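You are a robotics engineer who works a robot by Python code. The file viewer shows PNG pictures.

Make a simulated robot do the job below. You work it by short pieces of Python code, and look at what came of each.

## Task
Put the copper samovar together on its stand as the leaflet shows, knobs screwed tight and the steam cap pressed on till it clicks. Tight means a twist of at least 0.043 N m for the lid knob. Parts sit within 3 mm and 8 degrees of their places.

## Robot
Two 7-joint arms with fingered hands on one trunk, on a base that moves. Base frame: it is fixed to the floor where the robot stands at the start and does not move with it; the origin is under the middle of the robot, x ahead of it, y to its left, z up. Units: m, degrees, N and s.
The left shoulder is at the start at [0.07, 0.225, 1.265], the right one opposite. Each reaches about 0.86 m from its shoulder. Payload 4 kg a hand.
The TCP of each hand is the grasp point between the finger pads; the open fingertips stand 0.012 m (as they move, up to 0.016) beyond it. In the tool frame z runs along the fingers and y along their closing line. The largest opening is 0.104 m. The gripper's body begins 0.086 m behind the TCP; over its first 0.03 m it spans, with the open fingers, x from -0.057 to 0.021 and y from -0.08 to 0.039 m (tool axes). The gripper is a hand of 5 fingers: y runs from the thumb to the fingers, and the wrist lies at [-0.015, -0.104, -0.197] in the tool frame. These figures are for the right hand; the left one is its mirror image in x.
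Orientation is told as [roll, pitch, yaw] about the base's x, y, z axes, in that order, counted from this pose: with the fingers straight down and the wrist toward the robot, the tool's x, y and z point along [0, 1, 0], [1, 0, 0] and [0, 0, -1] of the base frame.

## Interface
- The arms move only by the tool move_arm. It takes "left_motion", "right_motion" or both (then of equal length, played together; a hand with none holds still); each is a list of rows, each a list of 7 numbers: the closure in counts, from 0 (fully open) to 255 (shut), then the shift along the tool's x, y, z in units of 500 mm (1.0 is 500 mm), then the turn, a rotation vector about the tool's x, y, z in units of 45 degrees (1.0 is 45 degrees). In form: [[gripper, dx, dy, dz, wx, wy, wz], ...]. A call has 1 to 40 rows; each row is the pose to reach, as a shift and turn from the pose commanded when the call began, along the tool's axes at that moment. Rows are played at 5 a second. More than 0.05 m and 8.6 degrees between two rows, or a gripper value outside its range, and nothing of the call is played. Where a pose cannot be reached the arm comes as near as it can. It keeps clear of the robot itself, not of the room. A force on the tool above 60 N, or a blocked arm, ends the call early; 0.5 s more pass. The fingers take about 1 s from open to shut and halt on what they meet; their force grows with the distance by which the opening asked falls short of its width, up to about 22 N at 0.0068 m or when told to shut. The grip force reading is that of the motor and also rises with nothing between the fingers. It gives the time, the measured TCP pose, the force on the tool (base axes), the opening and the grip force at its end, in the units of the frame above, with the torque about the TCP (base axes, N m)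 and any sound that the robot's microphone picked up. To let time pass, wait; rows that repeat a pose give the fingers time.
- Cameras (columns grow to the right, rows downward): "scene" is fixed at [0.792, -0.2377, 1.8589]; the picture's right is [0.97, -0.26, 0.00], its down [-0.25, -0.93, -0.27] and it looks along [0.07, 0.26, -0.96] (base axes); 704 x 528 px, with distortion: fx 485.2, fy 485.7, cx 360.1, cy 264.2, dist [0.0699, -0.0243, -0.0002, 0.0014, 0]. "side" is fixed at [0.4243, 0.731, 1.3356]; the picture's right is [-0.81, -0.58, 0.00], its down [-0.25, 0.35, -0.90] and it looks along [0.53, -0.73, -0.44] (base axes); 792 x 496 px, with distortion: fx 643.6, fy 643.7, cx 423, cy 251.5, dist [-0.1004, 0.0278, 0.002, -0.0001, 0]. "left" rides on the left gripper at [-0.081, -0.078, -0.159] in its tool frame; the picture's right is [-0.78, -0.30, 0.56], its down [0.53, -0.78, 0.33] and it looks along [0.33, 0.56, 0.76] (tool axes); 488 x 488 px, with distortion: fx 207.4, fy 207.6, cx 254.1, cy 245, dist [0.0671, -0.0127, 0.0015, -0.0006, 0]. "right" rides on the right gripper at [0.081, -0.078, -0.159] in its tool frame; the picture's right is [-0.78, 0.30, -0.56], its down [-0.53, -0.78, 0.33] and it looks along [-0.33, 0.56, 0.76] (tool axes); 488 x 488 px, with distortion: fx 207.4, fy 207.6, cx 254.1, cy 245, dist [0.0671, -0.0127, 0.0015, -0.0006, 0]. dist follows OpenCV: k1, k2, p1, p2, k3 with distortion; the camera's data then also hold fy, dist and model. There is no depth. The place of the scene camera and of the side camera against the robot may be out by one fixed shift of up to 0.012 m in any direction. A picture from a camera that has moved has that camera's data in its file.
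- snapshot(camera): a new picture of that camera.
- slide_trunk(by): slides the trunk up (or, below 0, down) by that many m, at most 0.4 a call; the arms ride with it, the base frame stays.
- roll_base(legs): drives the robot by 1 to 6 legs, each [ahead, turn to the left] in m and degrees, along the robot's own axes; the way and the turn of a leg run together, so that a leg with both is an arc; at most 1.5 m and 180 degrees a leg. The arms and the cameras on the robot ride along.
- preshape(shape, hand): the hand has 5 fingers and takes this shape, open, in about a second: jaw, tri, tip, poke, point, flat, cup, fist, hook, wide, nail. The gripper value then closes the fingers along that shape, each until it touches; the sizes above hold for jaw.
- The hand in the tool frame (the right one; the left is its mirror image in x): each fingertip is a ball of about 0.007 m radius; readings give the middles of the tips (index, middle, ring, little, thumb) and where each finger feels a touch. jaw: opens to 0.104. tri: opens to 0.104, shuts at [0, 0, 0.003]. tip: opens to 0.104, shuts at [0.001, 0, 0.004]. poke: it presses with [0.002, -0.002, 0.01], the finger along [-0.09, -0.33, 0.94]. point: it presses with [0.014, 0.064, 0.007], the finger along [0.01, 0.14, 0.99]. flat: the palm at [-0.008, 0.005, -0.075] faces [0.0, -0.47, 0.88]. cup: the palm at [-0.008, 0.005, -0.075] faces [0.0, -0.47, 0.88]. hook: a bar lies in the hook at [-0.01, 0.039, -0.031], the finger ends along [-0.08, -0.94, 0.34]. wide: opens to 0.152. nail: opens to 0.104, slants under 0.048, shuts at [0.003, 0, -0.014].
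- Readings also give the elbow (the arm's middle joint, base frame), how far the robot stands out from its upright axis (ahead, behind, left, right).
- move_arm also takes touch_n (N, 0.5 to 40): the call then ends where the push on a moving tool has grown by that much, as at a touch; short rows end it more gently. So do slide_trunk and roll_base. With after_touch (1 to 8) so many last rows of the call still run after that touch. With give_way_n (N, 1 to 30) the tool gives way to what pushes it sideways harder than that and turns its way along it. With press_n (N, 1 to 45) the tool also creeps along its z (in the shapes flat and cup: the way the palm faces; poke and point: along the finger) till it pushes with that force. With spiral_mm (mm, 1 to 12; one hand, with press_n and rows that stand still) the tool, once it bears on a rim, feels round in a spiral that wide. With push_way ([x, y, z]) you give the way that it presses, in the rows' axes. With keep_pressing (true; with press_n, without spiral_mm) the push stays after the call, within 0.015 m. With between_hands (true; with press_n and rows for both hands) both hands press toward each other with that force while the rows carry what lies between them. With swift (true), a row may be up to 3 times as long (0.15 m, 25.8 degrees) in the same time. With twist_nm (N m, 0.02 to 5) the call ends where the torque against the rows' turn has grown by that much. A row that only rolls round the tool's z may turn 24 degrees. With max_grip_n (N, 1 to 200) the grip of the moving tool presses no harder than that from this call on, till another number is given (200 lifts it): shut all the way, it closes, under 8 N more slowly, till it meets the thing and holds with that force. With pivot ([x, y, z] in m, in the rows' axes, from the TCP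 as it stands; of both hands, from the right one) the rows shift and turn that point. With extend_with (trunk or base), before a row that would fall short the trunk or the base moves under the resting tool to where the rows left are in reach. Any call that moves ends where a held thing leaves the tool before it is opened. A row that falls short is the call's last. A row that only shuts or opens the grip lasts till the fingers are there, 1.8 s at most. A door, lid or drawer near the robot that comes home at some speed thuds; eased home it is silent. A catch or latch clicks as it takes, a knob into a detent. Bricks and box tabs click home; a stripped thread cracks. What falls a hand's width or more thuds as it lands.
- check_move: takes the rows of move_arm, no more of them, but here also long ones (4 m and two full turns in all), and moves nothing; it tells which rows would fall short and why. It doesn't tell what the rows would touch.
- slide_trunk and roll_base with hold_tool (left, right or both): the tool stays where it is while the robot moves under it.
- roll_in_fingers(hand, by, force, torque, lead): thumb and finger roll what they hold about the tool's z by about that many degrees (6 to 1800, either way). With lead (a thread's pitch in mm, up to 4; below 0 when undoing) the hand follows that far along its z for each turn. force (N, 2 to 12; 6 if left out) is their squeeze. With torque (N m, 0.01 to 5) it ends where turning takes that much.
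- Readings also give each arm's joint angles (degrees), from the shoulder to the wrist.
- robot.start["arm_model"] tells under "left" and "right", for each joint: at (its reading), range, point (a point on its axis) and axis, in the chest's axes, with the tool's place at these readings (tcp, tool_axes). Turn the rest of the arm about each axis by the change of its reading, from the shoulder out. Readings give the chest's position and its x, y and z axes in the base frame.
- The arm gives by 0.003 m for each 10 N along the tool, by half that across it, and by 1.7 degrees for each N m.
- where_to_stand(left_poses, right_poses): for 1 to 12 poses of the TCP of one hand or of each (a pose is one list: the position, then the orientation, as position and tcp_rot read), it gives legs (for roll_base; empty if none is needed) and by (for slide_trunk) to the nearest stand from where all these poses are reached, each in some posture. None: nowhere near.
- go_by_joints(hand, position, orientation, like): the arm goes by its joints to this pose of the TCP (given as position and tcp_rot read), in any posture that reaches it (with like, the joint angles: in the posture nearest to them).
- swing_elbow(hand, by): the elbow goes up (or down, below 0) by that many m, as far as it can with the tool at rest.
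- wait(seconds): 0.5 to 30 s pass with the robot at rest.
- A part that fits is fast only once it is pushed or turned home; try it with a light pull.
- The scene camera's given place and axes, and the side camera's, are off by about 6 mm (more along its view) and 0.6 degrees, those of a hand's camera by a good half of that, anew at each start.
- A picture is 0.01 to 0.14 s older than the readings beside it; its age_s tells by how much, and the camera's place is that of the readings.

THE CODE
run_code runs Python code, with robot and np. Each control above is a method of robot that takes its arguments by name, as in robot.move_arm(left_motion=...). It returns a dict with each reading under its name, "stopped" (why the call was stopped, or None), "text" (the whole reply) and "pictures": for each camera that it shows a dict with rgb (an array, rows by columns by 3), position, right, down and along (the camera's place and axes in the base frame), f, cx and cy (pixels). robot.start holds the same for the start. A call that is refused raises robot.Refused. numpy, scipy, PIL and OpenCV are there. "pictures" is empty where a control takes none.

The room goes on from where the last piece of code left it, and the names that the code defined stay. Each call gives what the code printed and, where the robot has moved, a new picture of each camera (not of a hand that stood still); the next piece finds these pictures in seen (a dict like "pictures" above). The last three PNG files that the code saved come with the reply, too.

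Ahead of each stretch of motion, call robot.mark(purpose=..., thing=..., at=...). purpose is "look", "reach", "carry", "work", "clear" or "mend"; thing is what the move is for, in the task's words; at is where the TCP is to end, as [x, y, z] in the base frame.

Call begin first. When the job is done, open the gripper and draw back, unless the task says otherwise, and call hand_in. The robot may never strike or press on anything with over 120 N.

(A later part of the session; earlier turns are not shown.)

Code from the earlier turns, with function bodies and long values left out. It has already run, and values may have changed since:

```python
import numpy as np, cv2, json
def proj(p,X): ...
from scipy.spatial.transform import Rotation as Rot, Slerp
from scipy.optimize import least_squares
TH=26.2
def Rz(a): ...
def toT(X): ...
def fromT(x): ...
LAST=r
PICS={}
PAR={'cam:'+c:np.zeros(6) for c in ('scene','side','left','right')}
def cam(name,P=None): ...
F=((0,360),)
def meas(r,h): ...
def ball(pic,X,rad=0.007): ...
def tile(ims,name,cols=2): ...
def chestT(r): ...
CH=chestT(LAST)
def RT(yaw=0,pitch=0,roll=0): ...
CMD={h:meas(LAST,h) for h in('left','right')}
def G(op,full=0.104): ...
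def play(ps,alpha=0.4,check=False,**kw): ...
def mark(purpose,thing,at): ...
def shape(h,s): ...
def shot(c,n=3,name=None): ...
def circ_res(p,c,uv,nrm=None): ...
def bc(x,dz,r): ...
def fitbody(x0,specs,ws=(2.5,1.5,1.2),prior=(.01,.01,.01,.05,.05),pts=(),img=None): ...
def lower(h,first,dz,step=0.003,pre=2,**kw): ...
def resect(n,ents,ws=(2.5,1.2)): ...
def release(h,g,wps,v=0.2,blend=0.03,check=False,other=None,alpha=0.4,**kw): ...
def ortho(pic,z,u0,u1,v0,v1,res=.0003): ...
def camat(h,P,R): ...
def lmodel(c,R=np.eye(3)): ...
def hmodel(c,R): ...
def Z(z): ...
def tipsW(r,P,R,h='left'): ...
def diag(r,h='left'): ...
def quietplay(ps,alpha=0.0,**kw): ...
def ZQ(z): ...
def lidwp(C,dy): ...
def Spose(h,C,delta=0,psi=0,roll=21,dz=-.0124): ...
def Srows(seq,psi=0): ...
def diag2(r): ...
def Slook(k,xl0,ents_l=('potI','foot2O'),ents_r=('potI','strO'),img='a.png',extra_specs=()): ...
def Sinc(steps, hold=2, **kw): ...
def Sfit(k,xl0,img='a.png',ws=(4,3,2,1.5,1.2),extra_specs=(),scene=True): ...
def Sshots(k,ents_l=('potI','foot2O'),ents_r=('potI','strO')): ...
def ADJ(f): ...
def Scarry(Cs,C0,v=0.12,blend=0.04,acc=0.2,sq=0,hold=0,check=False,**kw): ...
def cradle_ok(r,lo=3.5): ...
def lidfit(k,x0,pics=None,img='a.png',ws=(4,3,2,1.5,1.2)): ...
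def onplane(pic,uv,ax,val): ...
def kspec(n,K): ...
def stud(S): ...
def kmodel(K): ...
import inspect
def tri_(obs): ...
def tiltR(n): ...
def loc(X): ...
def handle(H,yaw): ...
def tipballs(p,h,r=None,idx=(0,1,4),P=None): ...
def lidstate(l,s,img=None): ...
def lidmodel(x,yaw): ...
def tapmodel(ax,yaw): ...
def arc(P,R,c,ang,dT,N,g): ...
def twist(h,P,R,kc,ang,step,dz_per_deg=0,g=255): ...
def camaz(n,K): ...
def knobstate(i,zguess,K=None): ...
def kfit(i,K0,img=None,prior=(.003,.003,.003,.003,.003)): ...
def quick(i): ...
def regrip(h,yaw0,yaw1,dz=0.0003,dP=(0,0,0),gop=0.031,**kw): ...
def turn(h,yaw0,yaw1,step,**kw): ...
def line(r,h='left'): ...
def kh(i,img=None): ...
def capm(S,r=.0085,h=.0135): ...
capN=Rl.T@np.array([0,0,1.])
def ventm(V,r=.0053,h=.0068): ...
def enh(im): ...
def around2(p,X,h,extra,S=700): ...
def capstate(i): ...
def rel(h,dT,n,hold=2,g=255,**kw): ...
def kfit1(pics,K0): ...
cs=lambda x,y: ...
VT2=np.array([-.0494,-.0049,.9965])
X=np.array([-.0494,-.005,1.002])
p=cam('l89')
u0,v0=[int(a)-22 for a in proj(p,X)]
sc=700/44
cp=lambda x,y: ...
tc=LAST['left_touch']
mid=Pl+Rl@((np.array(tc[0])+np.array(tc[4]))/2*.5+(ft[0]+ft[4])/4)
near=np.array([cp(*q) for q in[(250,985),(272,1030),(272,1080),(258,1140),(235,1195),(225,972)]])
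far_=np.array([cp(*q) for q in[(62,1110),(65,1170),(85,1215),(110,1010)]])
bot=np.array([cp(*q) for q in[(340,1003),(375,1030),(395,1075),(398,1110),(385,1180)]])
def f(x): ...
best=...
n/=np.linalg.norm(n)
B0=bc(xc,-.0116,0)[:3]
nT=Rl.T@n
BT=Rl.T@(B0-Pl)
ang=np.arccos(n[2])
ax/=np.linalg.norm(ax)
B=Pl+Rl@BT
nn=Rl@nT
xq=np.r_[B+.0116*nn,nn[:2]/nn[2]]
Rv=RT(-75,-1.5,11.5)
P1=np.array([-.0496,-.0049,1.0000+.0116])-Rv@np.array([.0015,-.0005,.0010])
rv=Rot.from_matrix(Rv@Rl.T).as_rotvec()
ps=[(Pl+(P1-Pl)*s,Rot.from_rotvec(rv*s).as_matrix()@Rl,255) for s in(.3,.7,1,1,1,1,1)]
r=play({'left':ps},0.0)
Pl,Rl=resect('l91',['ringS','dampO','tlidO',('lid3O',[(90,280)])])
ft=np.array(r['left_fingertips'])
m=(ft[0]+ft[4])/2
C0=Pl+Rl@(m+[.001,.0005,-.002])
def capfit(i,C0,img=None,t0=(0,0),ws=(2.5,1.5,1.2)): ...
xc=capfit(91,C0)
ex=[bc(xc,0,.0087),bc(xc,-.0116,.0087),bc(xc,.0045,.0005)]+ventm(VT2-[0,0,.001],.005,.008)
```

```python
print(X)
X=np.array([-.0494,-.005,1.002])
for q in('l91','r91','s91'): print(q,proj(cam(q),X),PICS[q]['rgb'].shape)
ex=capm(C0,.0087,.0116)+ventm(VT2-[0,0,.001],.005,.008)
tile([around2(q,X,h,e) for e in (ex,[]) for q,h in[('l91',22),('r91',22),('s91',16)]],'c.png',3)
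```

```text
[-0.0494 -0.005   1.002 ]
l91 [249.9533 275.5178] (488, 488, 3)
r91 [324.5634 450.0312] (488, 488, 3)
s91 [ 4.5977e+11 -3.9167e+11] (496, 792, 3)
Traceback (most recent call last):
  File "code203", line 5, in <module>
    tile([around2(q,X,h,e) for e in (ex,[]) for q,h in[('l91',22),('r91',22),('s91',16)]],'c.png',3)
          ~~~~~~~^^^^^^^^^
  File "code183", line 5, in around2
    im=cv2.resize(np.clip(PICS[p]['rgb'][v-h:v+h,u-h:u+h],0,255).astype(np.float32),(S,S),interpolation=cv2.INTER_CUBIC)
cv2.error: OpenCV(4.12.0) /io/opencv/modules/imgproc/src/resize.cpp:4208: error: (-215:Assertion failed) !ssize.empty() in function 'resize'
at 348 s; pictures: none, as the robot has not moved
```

View /workdir/runs/start0/c.png

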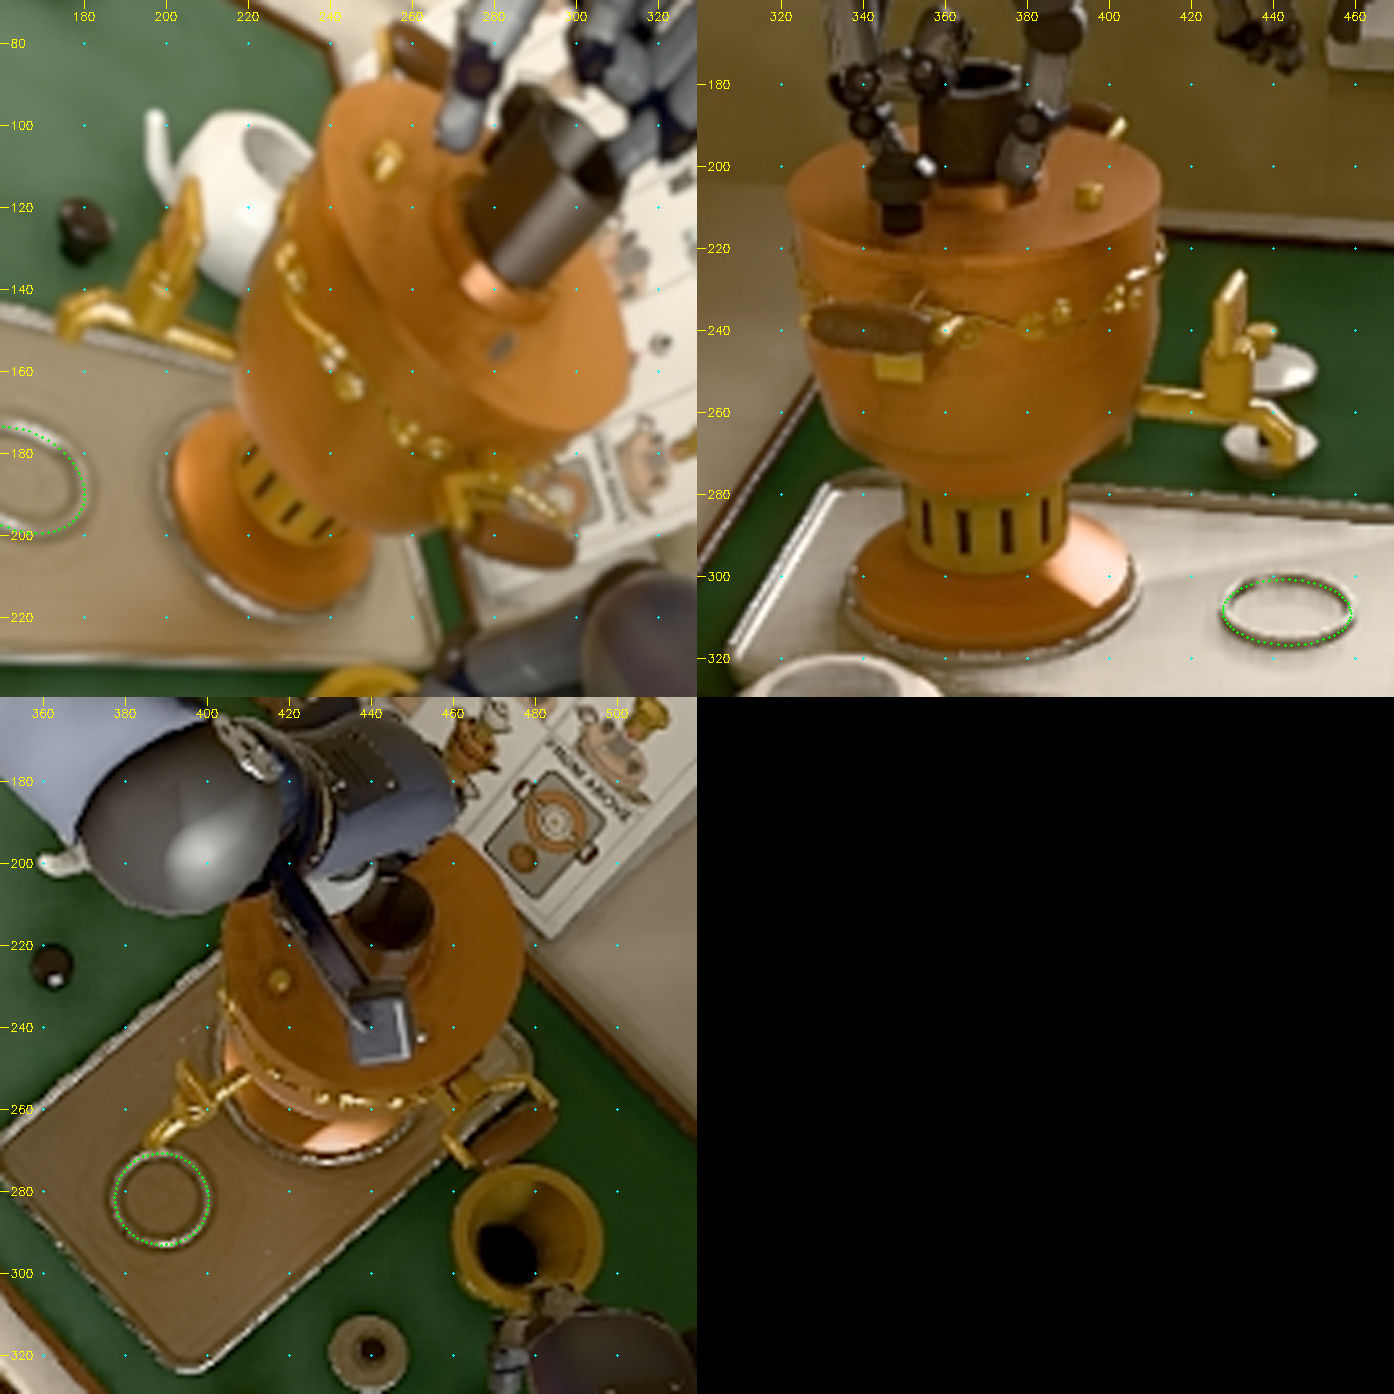

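```python
Ccap=C0.copy()
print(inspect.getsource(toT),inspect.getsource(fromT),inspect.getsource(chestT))
o=np.array(LAST['chest position'])-Rz(TH)@CH[0];print(o)
C0=np.round(o,4);C0[2]=0
print(C0,chestT(LAST)[0]-CH[0],meas(LAST,'left')[0])
xc=capfit(91,Ccap)
ex=[bc(xc,0,.0087),bc(xc,-.0116,.0087),bc(xc,.0045,.0005)]+ventm(VT2-[0,0,.001],.005,.008)
tile([around2(q,X,h,e) for e in (ex,[]) for q,h in[('l91',22),('r91',22),('s91',16)]],'c.png',3)
```

```text
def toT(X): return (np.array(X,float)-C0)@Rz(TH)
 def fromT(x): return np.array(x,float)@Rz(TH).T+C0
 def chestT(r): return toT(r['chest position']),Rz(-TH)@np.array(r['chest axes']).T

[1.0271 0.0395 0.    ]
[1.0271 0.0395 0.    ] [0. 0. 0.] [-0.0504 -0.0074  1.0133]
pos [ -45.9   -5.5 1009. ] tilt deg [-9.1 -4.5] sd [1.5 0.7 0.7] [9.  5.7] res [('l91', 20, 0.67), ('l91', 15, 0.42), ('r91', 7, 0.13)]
at 348 s; pictures: none, as the robot has not moved
```

View /workdir/runs/start0/c.png

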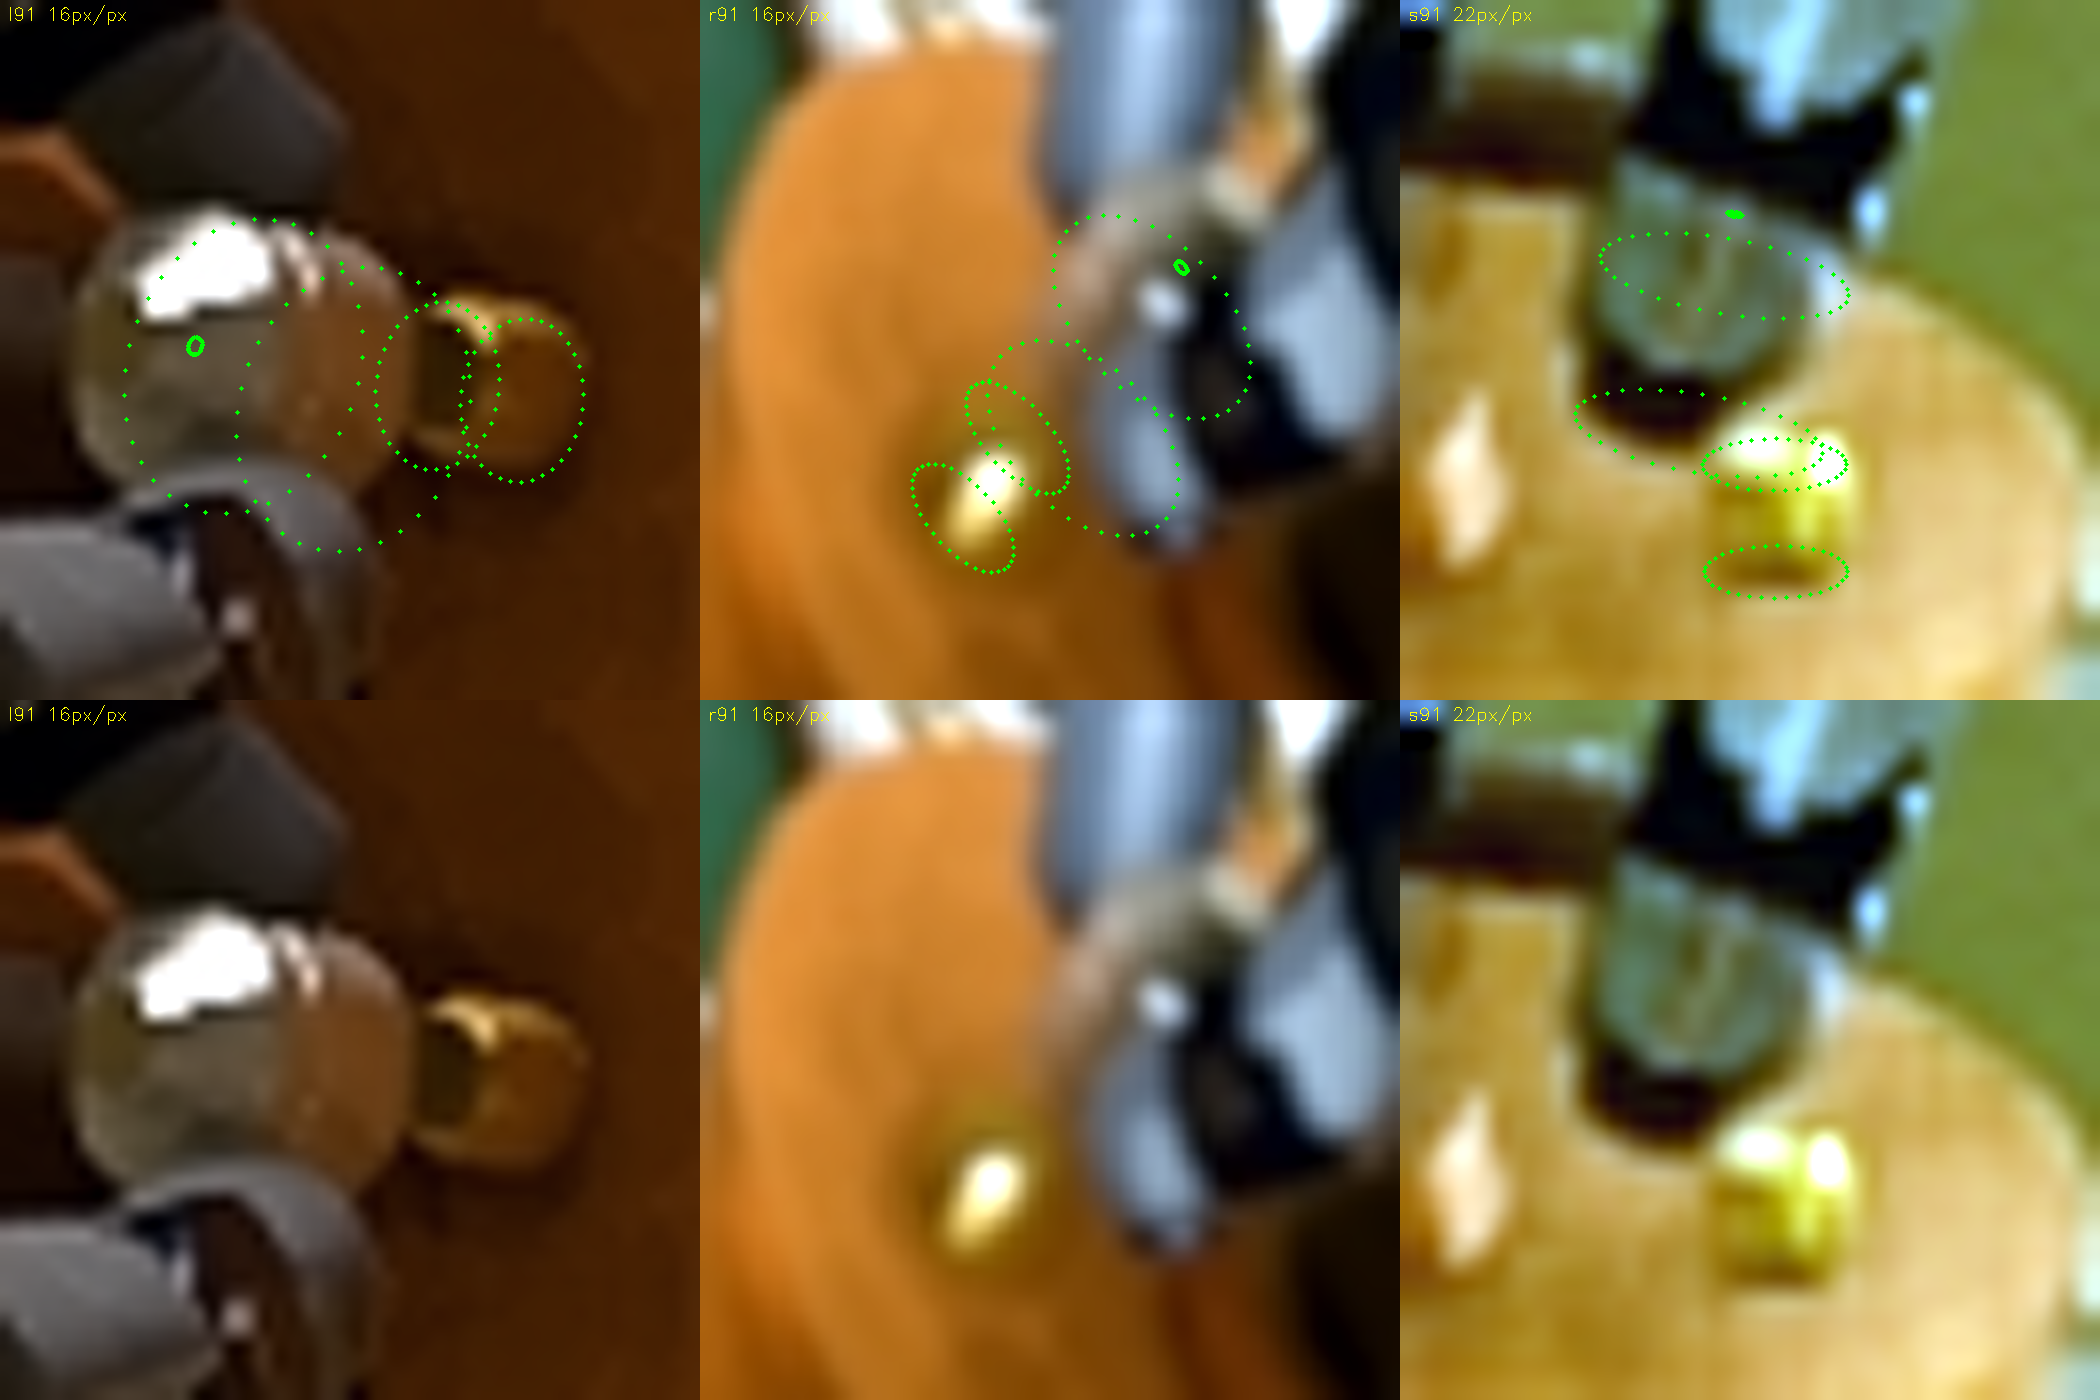

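```python
p=cam('l91');u0,v0=[int(a)-22 for a in proj(p,X)];sc=700/44
cp=lambda x,y:(u0+(x+.5)/sc-.5,v0+(y-700+.5)/sc-.5)
ft=np.array(LAST['left_fingertips']);tc=LAST['left_touch'];midp=Pl+Rl@((np.array(tc[0])+np.array(tc[4]))/4+(ft[0]+ft[4])/4);print(midp)
sh=np.array([cp(*q) for q in[(72,1050),(78,1000),(100,950),(130,920),(80,1120),(105,1175),(272,960),(283,1030),(278,1100),(262,1150),(200,908)]])
bot=np.array([cp(*q) for q in[(370,950),(400,990),(413,1040),(412,1100),(395,1160),(365,1200),(330,932)]])
def fcap(x):
    n=np.array([x[3],x[4],1.]);n/=np.linalg.norm(n);d=midp-x[:3];off=d-(d@n)*n
    return np.concatenate([circ_res(p,bc(x,0,.0087),sh)*2,circ_res(p,bc(x,-.0116,.0087),bot)*2,off/.001,[(d@n+.003)/.0015],x[3:5]/.3])
s_=least_squares(fcap,np.r_[midp+[0,0,.003],0,0],x_scale=[.001]*3+[.05]*2);xc=s_.x
print(xc[:3]*1e3,np.degrees(np.arctan(xc[3:5])),np.abs(s_.fun).round(1),'bottom',bc(xc,-.0116,0)[:3]*1e3)
vb=np.array([cp(*q) for q in[(540,1000),(575,1030),(586,1070),(578,1115),(552,1150),(515,1163)]])
s2=least_squares(lambda x:circ_res(p,np.r_[x[:2],.9876,x[2]],vb),[-.0494,-.0049,.005],x_scale=[.001]*3);print(s2.x*1e3,s2.fun.round(1))
vt=np.array([cp(*q) for q in[(440,1012),(470,1040),(481,1075),(468,1115),(440,1130)]])
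s3=least_squares(lambda x:circ_res(p,np.r_[s2.x[:2],x[0],x[1]],vt),[.9955,.004],x_scale=[.001]*2);print(s3.x*1e3,s3.fun.round(1))
ex=[bc(xc,0,.0087),bc(xc,-.0116,.0087),bc(xc,.0045,.0005),np.r_[s2.x[:2],.9876,s2.x[2]],np.r_[s2.x[:2],s3.x]]
tile([around2(q,X,h,ex) for q,h in[('l91',22),('r91',22),('s91',16)]],'c.png',3)
```

```text
[-0.0475 -0.0052  1.0104]
[ -46.4914   -5.1656 1015.1212] [-1.7811  1.6448] [0.4 0.2 0.6 0.5 0.8 0.5 0.4 0.4 0.2 0.4 0.5 0.3 0.3 0.5 0.4 0.  0.2 0.4 1.2 0.1 0.  1.1 0.1 0.1] bottom [ -46.131    -5.4984 1003.5316]
[-49.8352  -6.0345   5.061 ] [ 0. -0. -0.  0.  0. -0.]
[995.5156   3.4838] [ 0.3  0.6  0.  -0.4 -0.4]
at 348 s; pictures: none, as the robot has not moved
```

View /workdir/runs/start0/c.png

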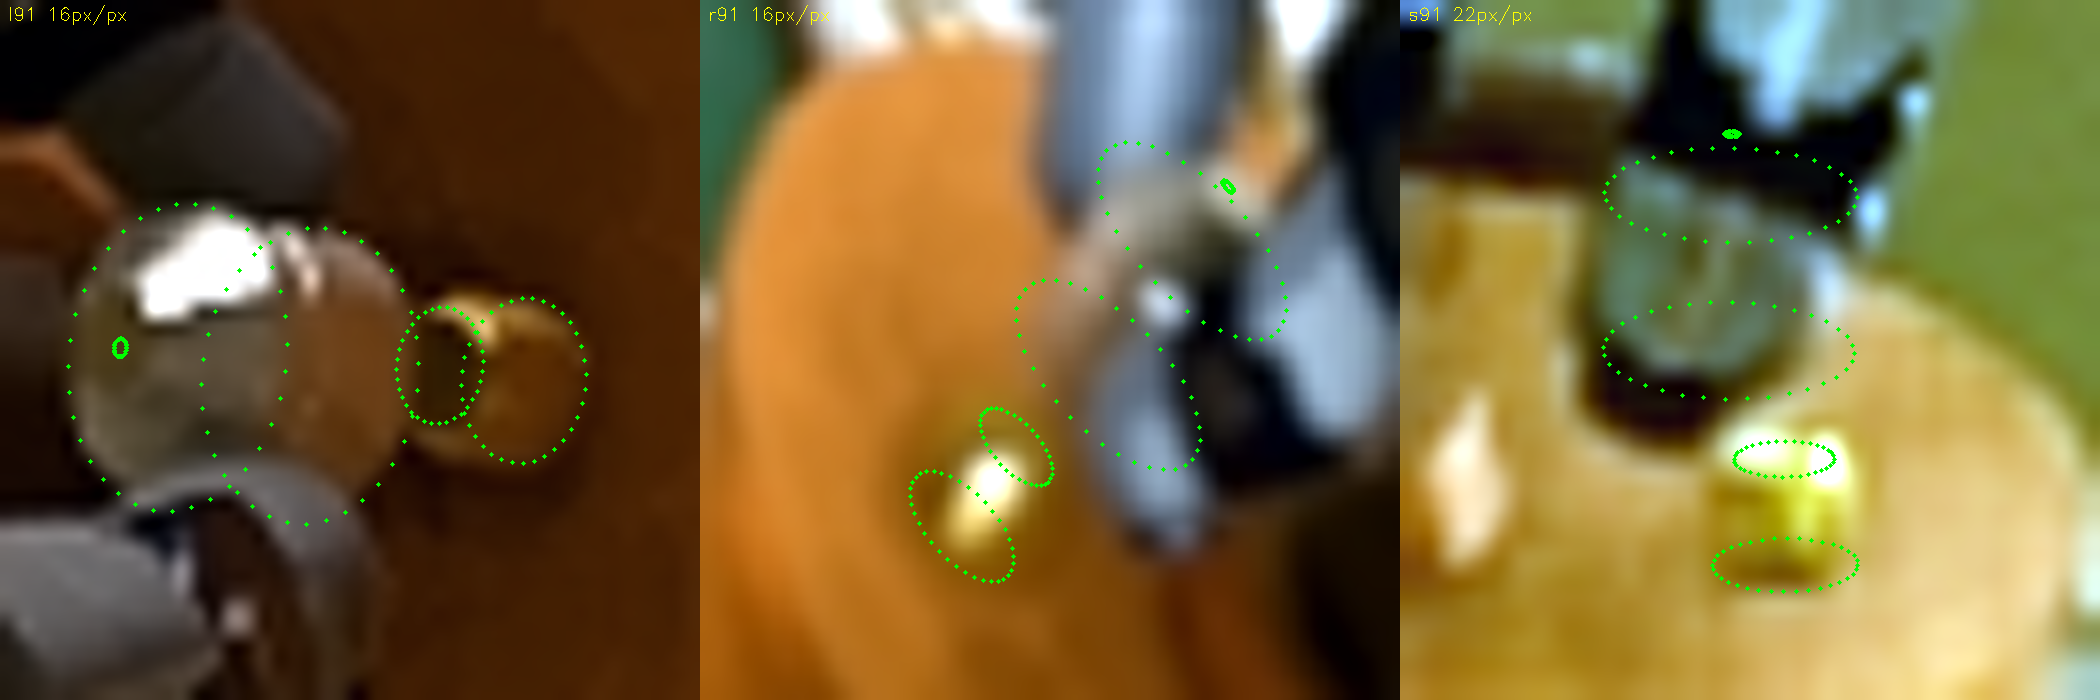

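```python
CMD['left']=(Pl,Rl)
P1=Pl+np.array([-.0040,-.0002,-.004])
mark('mend','steam cap',P1-[0,0,.009])
r=lower('left',(P1,Rl),0.0108,0.0018,pre=2,touch_n=2.2);print(r['left_fingertips'])
for c,n_ in [('left','l92'),('right','r92'),('side','s92')]: shot(c,8,n_)
resect('r92',['dampO','tlidO','ringS','strO','bowlO'])
Pl,Rl=resect('l92',['ringS','dampO','tlidO'])
i=92;xb=fitbody(np.r_[-.0005,-.0075,.9875,0,0],[(0,.0701,'l%d'%i,[(90,280)]),(0,.0701,'s%d'%i,[(0,200)]),(0,.0701,'r%d'%i,[(150,360)]),(0.0428,.0163,'s%d'%i,None)],ws=(3,2,1.5,1.2),prior=(.02,.02,.02,.2,.2))
Cs=xb[:3]+[-.0491,.0018,.0116]
ex=capm(Cs,.0087,.0116)
tile([around2(q,Cs-[0,0,.004],h,e) for e in(ex,[]) for q,h in[('l92',22),('r92',22)]],'a.png',2)
```

```text
left miss mm [0.2 0.2 3.4] deg [ 0.02  0.04 -0.08]
t 349.9 stopped: stopped in row 9 (left hand): the force on the tool changed by as much as was asked; the commanded pose now lies on the row's line, as far along as the tool got
   left_touch: [[0.0002, 0.008, 0.0038], -, -, -, [0.0064, -0.0087, 0.0019]]
   left joints allow a turn about the tool's z of: [170.0, -160.0]
   stopped in row 9 (left hand): the force on the tool changed by as much as was asked; the commanded pose now lies on the row's line, as far along as the tool got
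left P [ -54.1   -6.6 1000.9] ypr [-74.9  -1.7  11.2] F [-0.9 -0.   0.2] M [-0.06  0.01 -0.01] open 0.0125 grip 7.4 tip q [80.4, 24.9, -91.1, 102.6, 66.1, -48.9, 4.7]
[[-0.001, 0.0109, 0.003], [0.0084, -0.0018, -0.0584], [0.0245, -0.0044, -0.0652], [0.0372, -0.005, -0.0705], [0.0068, -0.0141, 0.0017]]
r92 tool [ -97.5 -212.4  984.8] [55.23  0.01  0.06] corr [0.5 0.3 0. ]
l92 tool [-54.5  -7.3 999.8] [-74.86  -1.66  11.25] corr [-0.1  0.4  0.1]
pos [ -0.6  -7.8 987.4] tilt deg [ 0.4 -0.2] sd [0.3 0.3 0.2] [0.3 0.3] res [('l92', 23, 0.3), ('s92', 27, 0.2), ('r92', 25, 0.39), ('s92', 48, 0.24)]
at 350 s; pictures: scene, left, side, a.png
```

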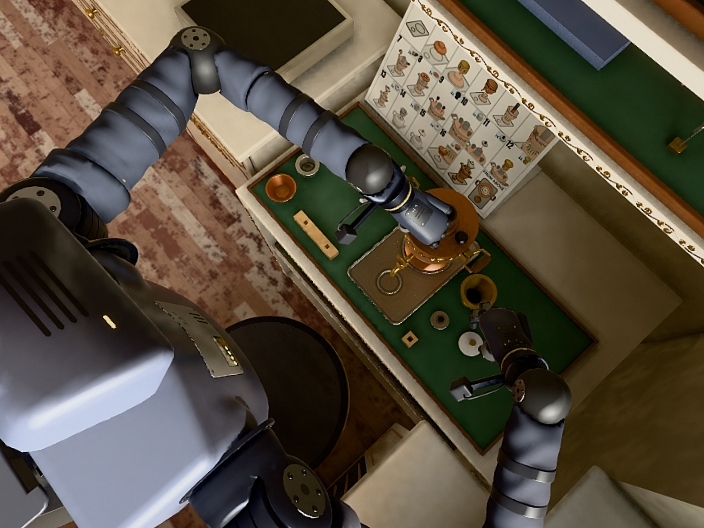

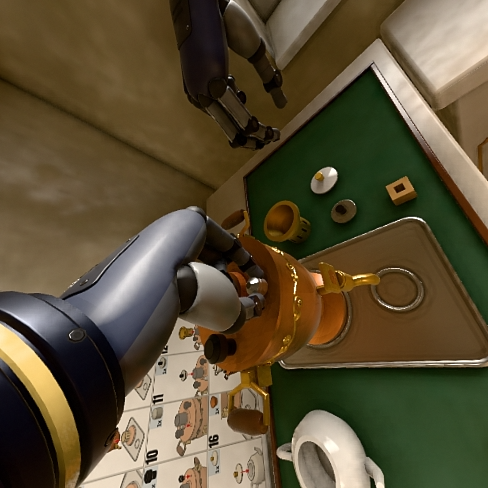

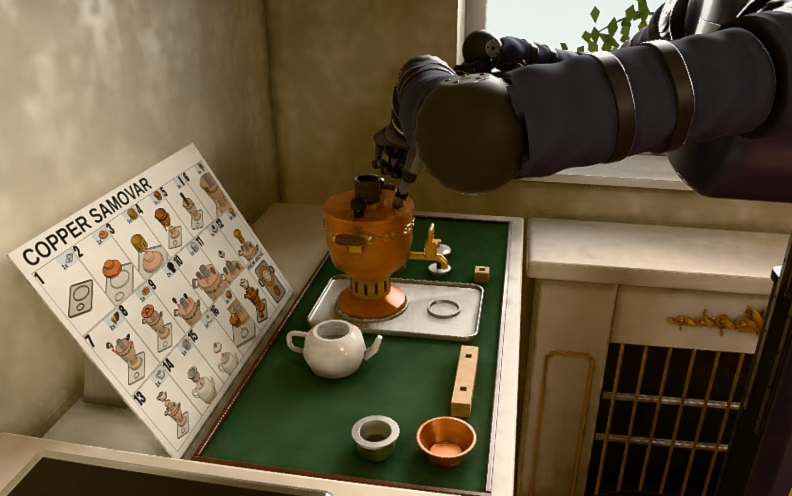

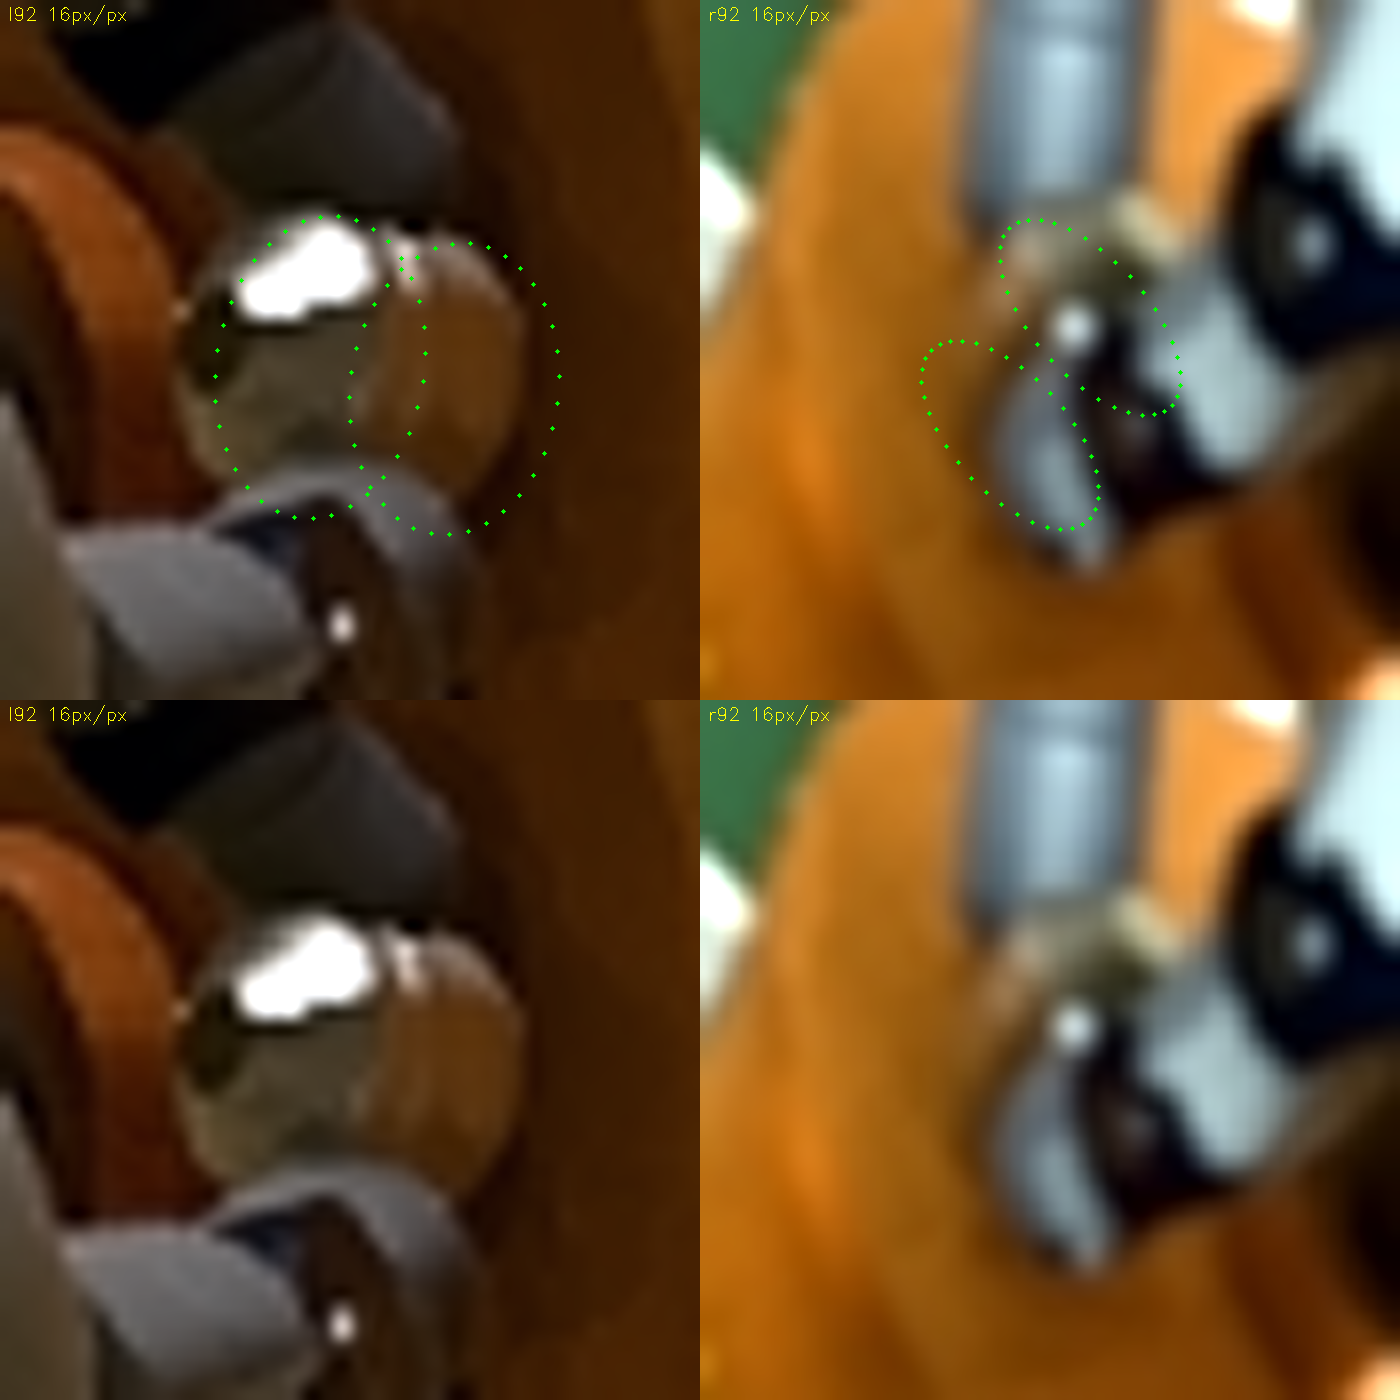

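```python
CMD['left']=(Pl,Rl)
Rp=RT(-75)
Cv=np.array([-.0498,-.0060])
Pp=np.r_[Cv,1.036]-Rp@np.array([0,.0015,0])
mark('work','steam cap (press on from above)',(Pp[0],Pp[1],1.011))
r=release('left',G(0.028),[(Pl+[.001,0,.018],Rl),(Pp,Rp)],v=0.1,blend=0.008,max_grip_n=200)
shape('left','tri')
for c,n_ in [('left','l93'),('right','r93'),('side','s93')]: shot(c,8,n_)
resect('r93',['dampO','tlidO','ringS','strO','bowlO'])
Pl,Rl=resect('l93',['ringS','dampO','tlidO',('lid3O',[(90,280)])])
ex=capm(Cs,.0087,.0116)
X=Cs-[0,0,.004]
tile([around2(q,X,h,e) for e in(ex,[]) for q,h in[('l93',16),('r93',16),('s93',12)]],'b.png',3)
```

```text
left miss mm [ 1.4 -0.2 -0.9] deg [ 0.39  0.1  -0.2 ]
t 352.2 stopped: None
   left joints allow a turn about the tool's z of: [150.0, -180.0]
left P [ -48.8   -4.7 1035.1] ypr [-75.2   0.4  -0. ] F [-0.6  0.5 -0.1] M [ 0.01 -0.05  0.  ] open 0.0294 grip 0.0 tip q [82.8, 23.3, -86.0, 93.9, 87.5, -55.1, -6.8]
left tri 0.0957 [[-0.0079, 0.0582, 0.0029], [0.0089, 0.0551, 0.0045], [0.0253, -0.008, -0.0549], [0.0358, -0.0084, -0.0632], [0.0003, -0.0589, 0.0022]]
r93 tool [ -97.3 -212.4  984.9] [55.23  0.01  0.07] corr [0.4 0.3 0.1]
l93 tool [ -49.2   -4.9 1035.3] [-75.16   0.3    0.02] corr [0.  0.9 0.3]
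at 354 s; pictures: scene, left, side
```

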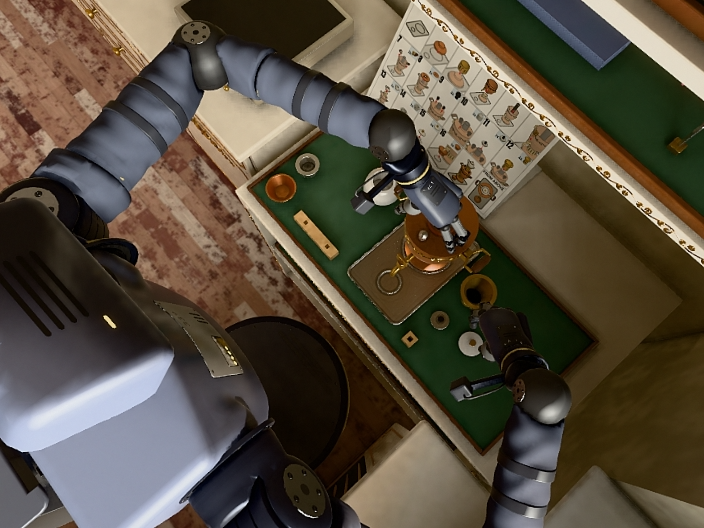

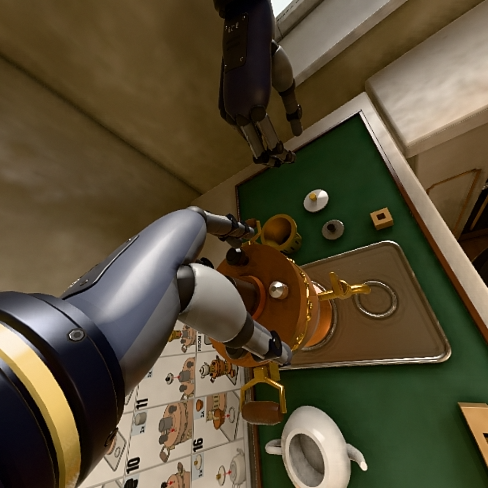

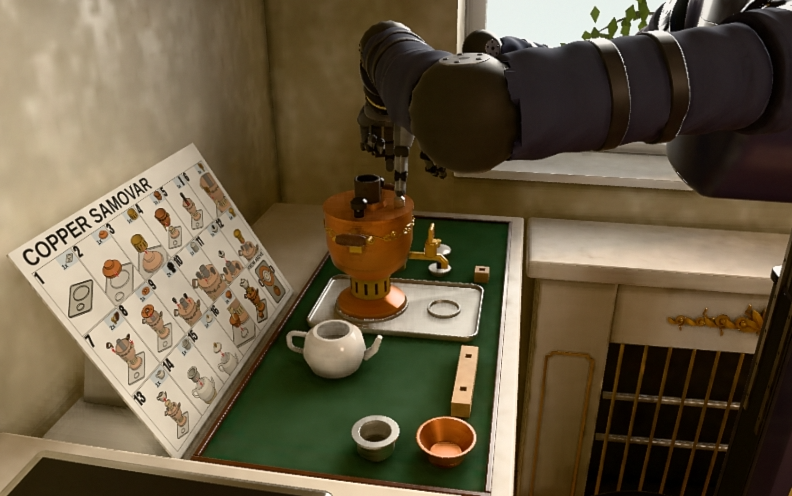

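View /workdir/runs/start0/b.png

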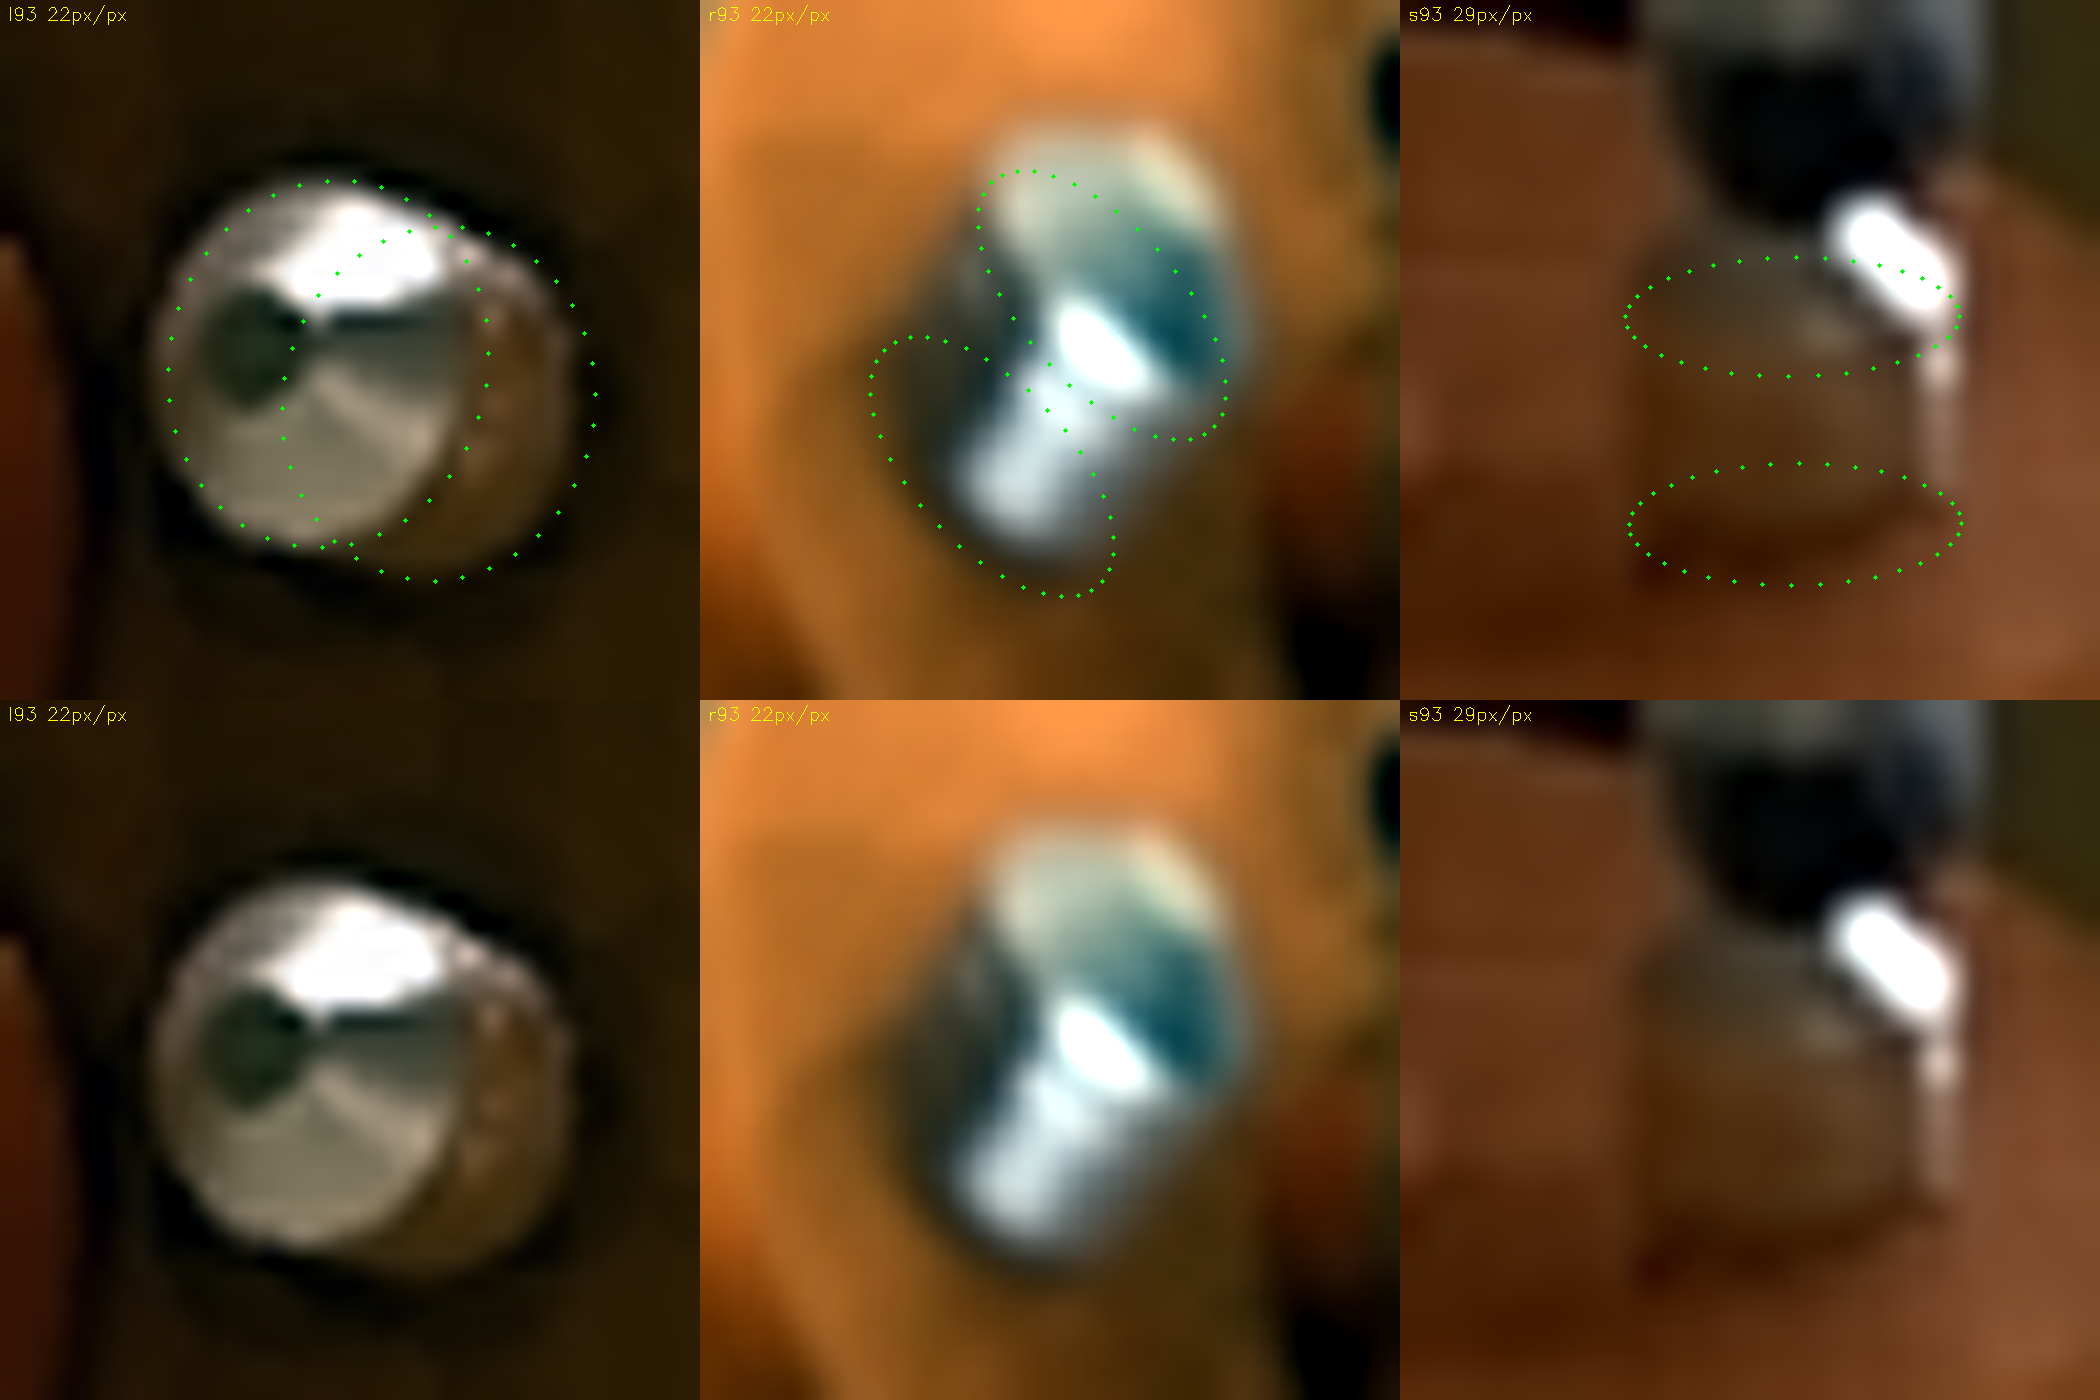

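```python
def capfit2(i,Cg,img=None,side=True):
    l,rr,s='l%d'%i,'r%d'%i,'s%d'%i;a=camaz(l,Cg);b=camaz(rr,Cg)
    sp=[(0,.0087,l,F,dict(thr=3)),(-.0116,.0087,l,((a-80,a+80),),dict(thr=2)),(-.0116,.0087,rr,((b-70,b+70),),dict(thr=2)),(.0042,.0029,l,F,dict(thr=3,n=24))]
    return fitbody(np.r_[Cg,0,0],sp,ws=(1.5,1.2,1.0),prior=(.003,.003,.003,.03,.03),img=img)
xc93=capfit2(93,Cs+[0,0,.0015],'a.png')
i=93;xb93=fitbody(np.r_[-.0005,-.0075,.9875,0,0],[(0,.0701,'l%d'%i,[(90,280)]),(0,.0701,'s%d'%i,[(0,200)]),(0,.0701,'r%d'%i,[(150,360)]),(0.0428,.0163,'s%d'%i,None)],ws=(3,2,1.5,1.2),prior=(.02,.02,.02,.2,.2))
print((xc93[:3]-xb93[:3])*1e3)
CMD['left']=(Pl,Rl)
Pp=np.r_[xc93[:2],1.021]-Rp@np.array([0,.0015,0])
ps=[(Pl+(Pp-Pl)*s,Rp,g) for s,g in[(.2,60),(.45,120),(.7,180),(.9,230),(1,255),(1,255)]]
r=play({'left':ps},0.0);print(r['left_fingertips'])
for c,n_ in [('left','l94'),('right','r94')]: shot(c,6,n_)
resect('r94',['dampO','tlidO','ringS','strO','bowlO'])
Pl,Rl=resect('l94',['ringS','dampO','tlidO',('lid3O',[(90,280)])])
ft=np.array(r['left_fingertips']);print([((Pl+Rl@ft[i]-xc93[:3])*1e3).round(1) for i in(0,1,4)])
tile([around2(q,X+[0,0,.01],30,capm(xc93[:3],.0087,.0116)+[ball(q,Pl+Rl@ft[i]) for i in(0,1,4)]) for q in('l94','r94')],'b.png',2)
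```

```text
pos [ -49.7   -5.6 1001.5] tilt deg [1.8 0.1] sd [0.2 0.1 0.3] [1.3 1.2] res [('l93', 48, 0.28), ('l93', 22, 0.25), ('r93', 17, 0.17), ('l93', 24, 0.16)]
pos [ -0.8  -7.4 987.6] tilt deg [ 0.2 -0.1] sd [0.2 0.3 0.2] [0.3 0.3] res [('l93', 22, 0.22), ('s93', 26, 0.27), ('r93', 24, 0.21), ('s93', 48, 0.14)]
[-48.8743   1.888   13.8712]
left miss mm [-0.2  1.  -0.5] deg [-0.41 -0.01 -0.1 ]
t 357.5 stopped: None
   left joints allow a turn about the tool's z of: [150.0, -180.0]
left P [ -50.3   -3.1 1020.5] ypr [-75.1  -0.4  -0.1] F [-0.1 -0.2  0.5] M [-0.02 -0.01  0.02] open 0.0255 grip 0.1 tri q [81.0, 24.0, -86.5, 94.4, 86.2, -53.4, -7.0]
[[-0.0091, 0.0172, 0.0042], [0.0083, 0.0193, 0.0044], [0.0253, -0.008, -0.0549], [0.0358, -0.0084, -0.0632], [-0.001, -0.0225, 0.0028]]
r94 tool [ -97.3 -212.5  984.9] [55.23  0.01  0.06] corr [0.4 0.4 0.1]
l94 tool [ -50.8   -3.2 1021.1] [-75.09  -0.45  -0.2 ] corr [-0.4  0.7  0.2]
[array([ -5.5, -16.6,  15.6]), array([ 11.9, -14.2,  15.4]), array([-7.8, 23.8, 16.7])]
at 358 s; pictures: scene, left, side, a.png, b.png
```

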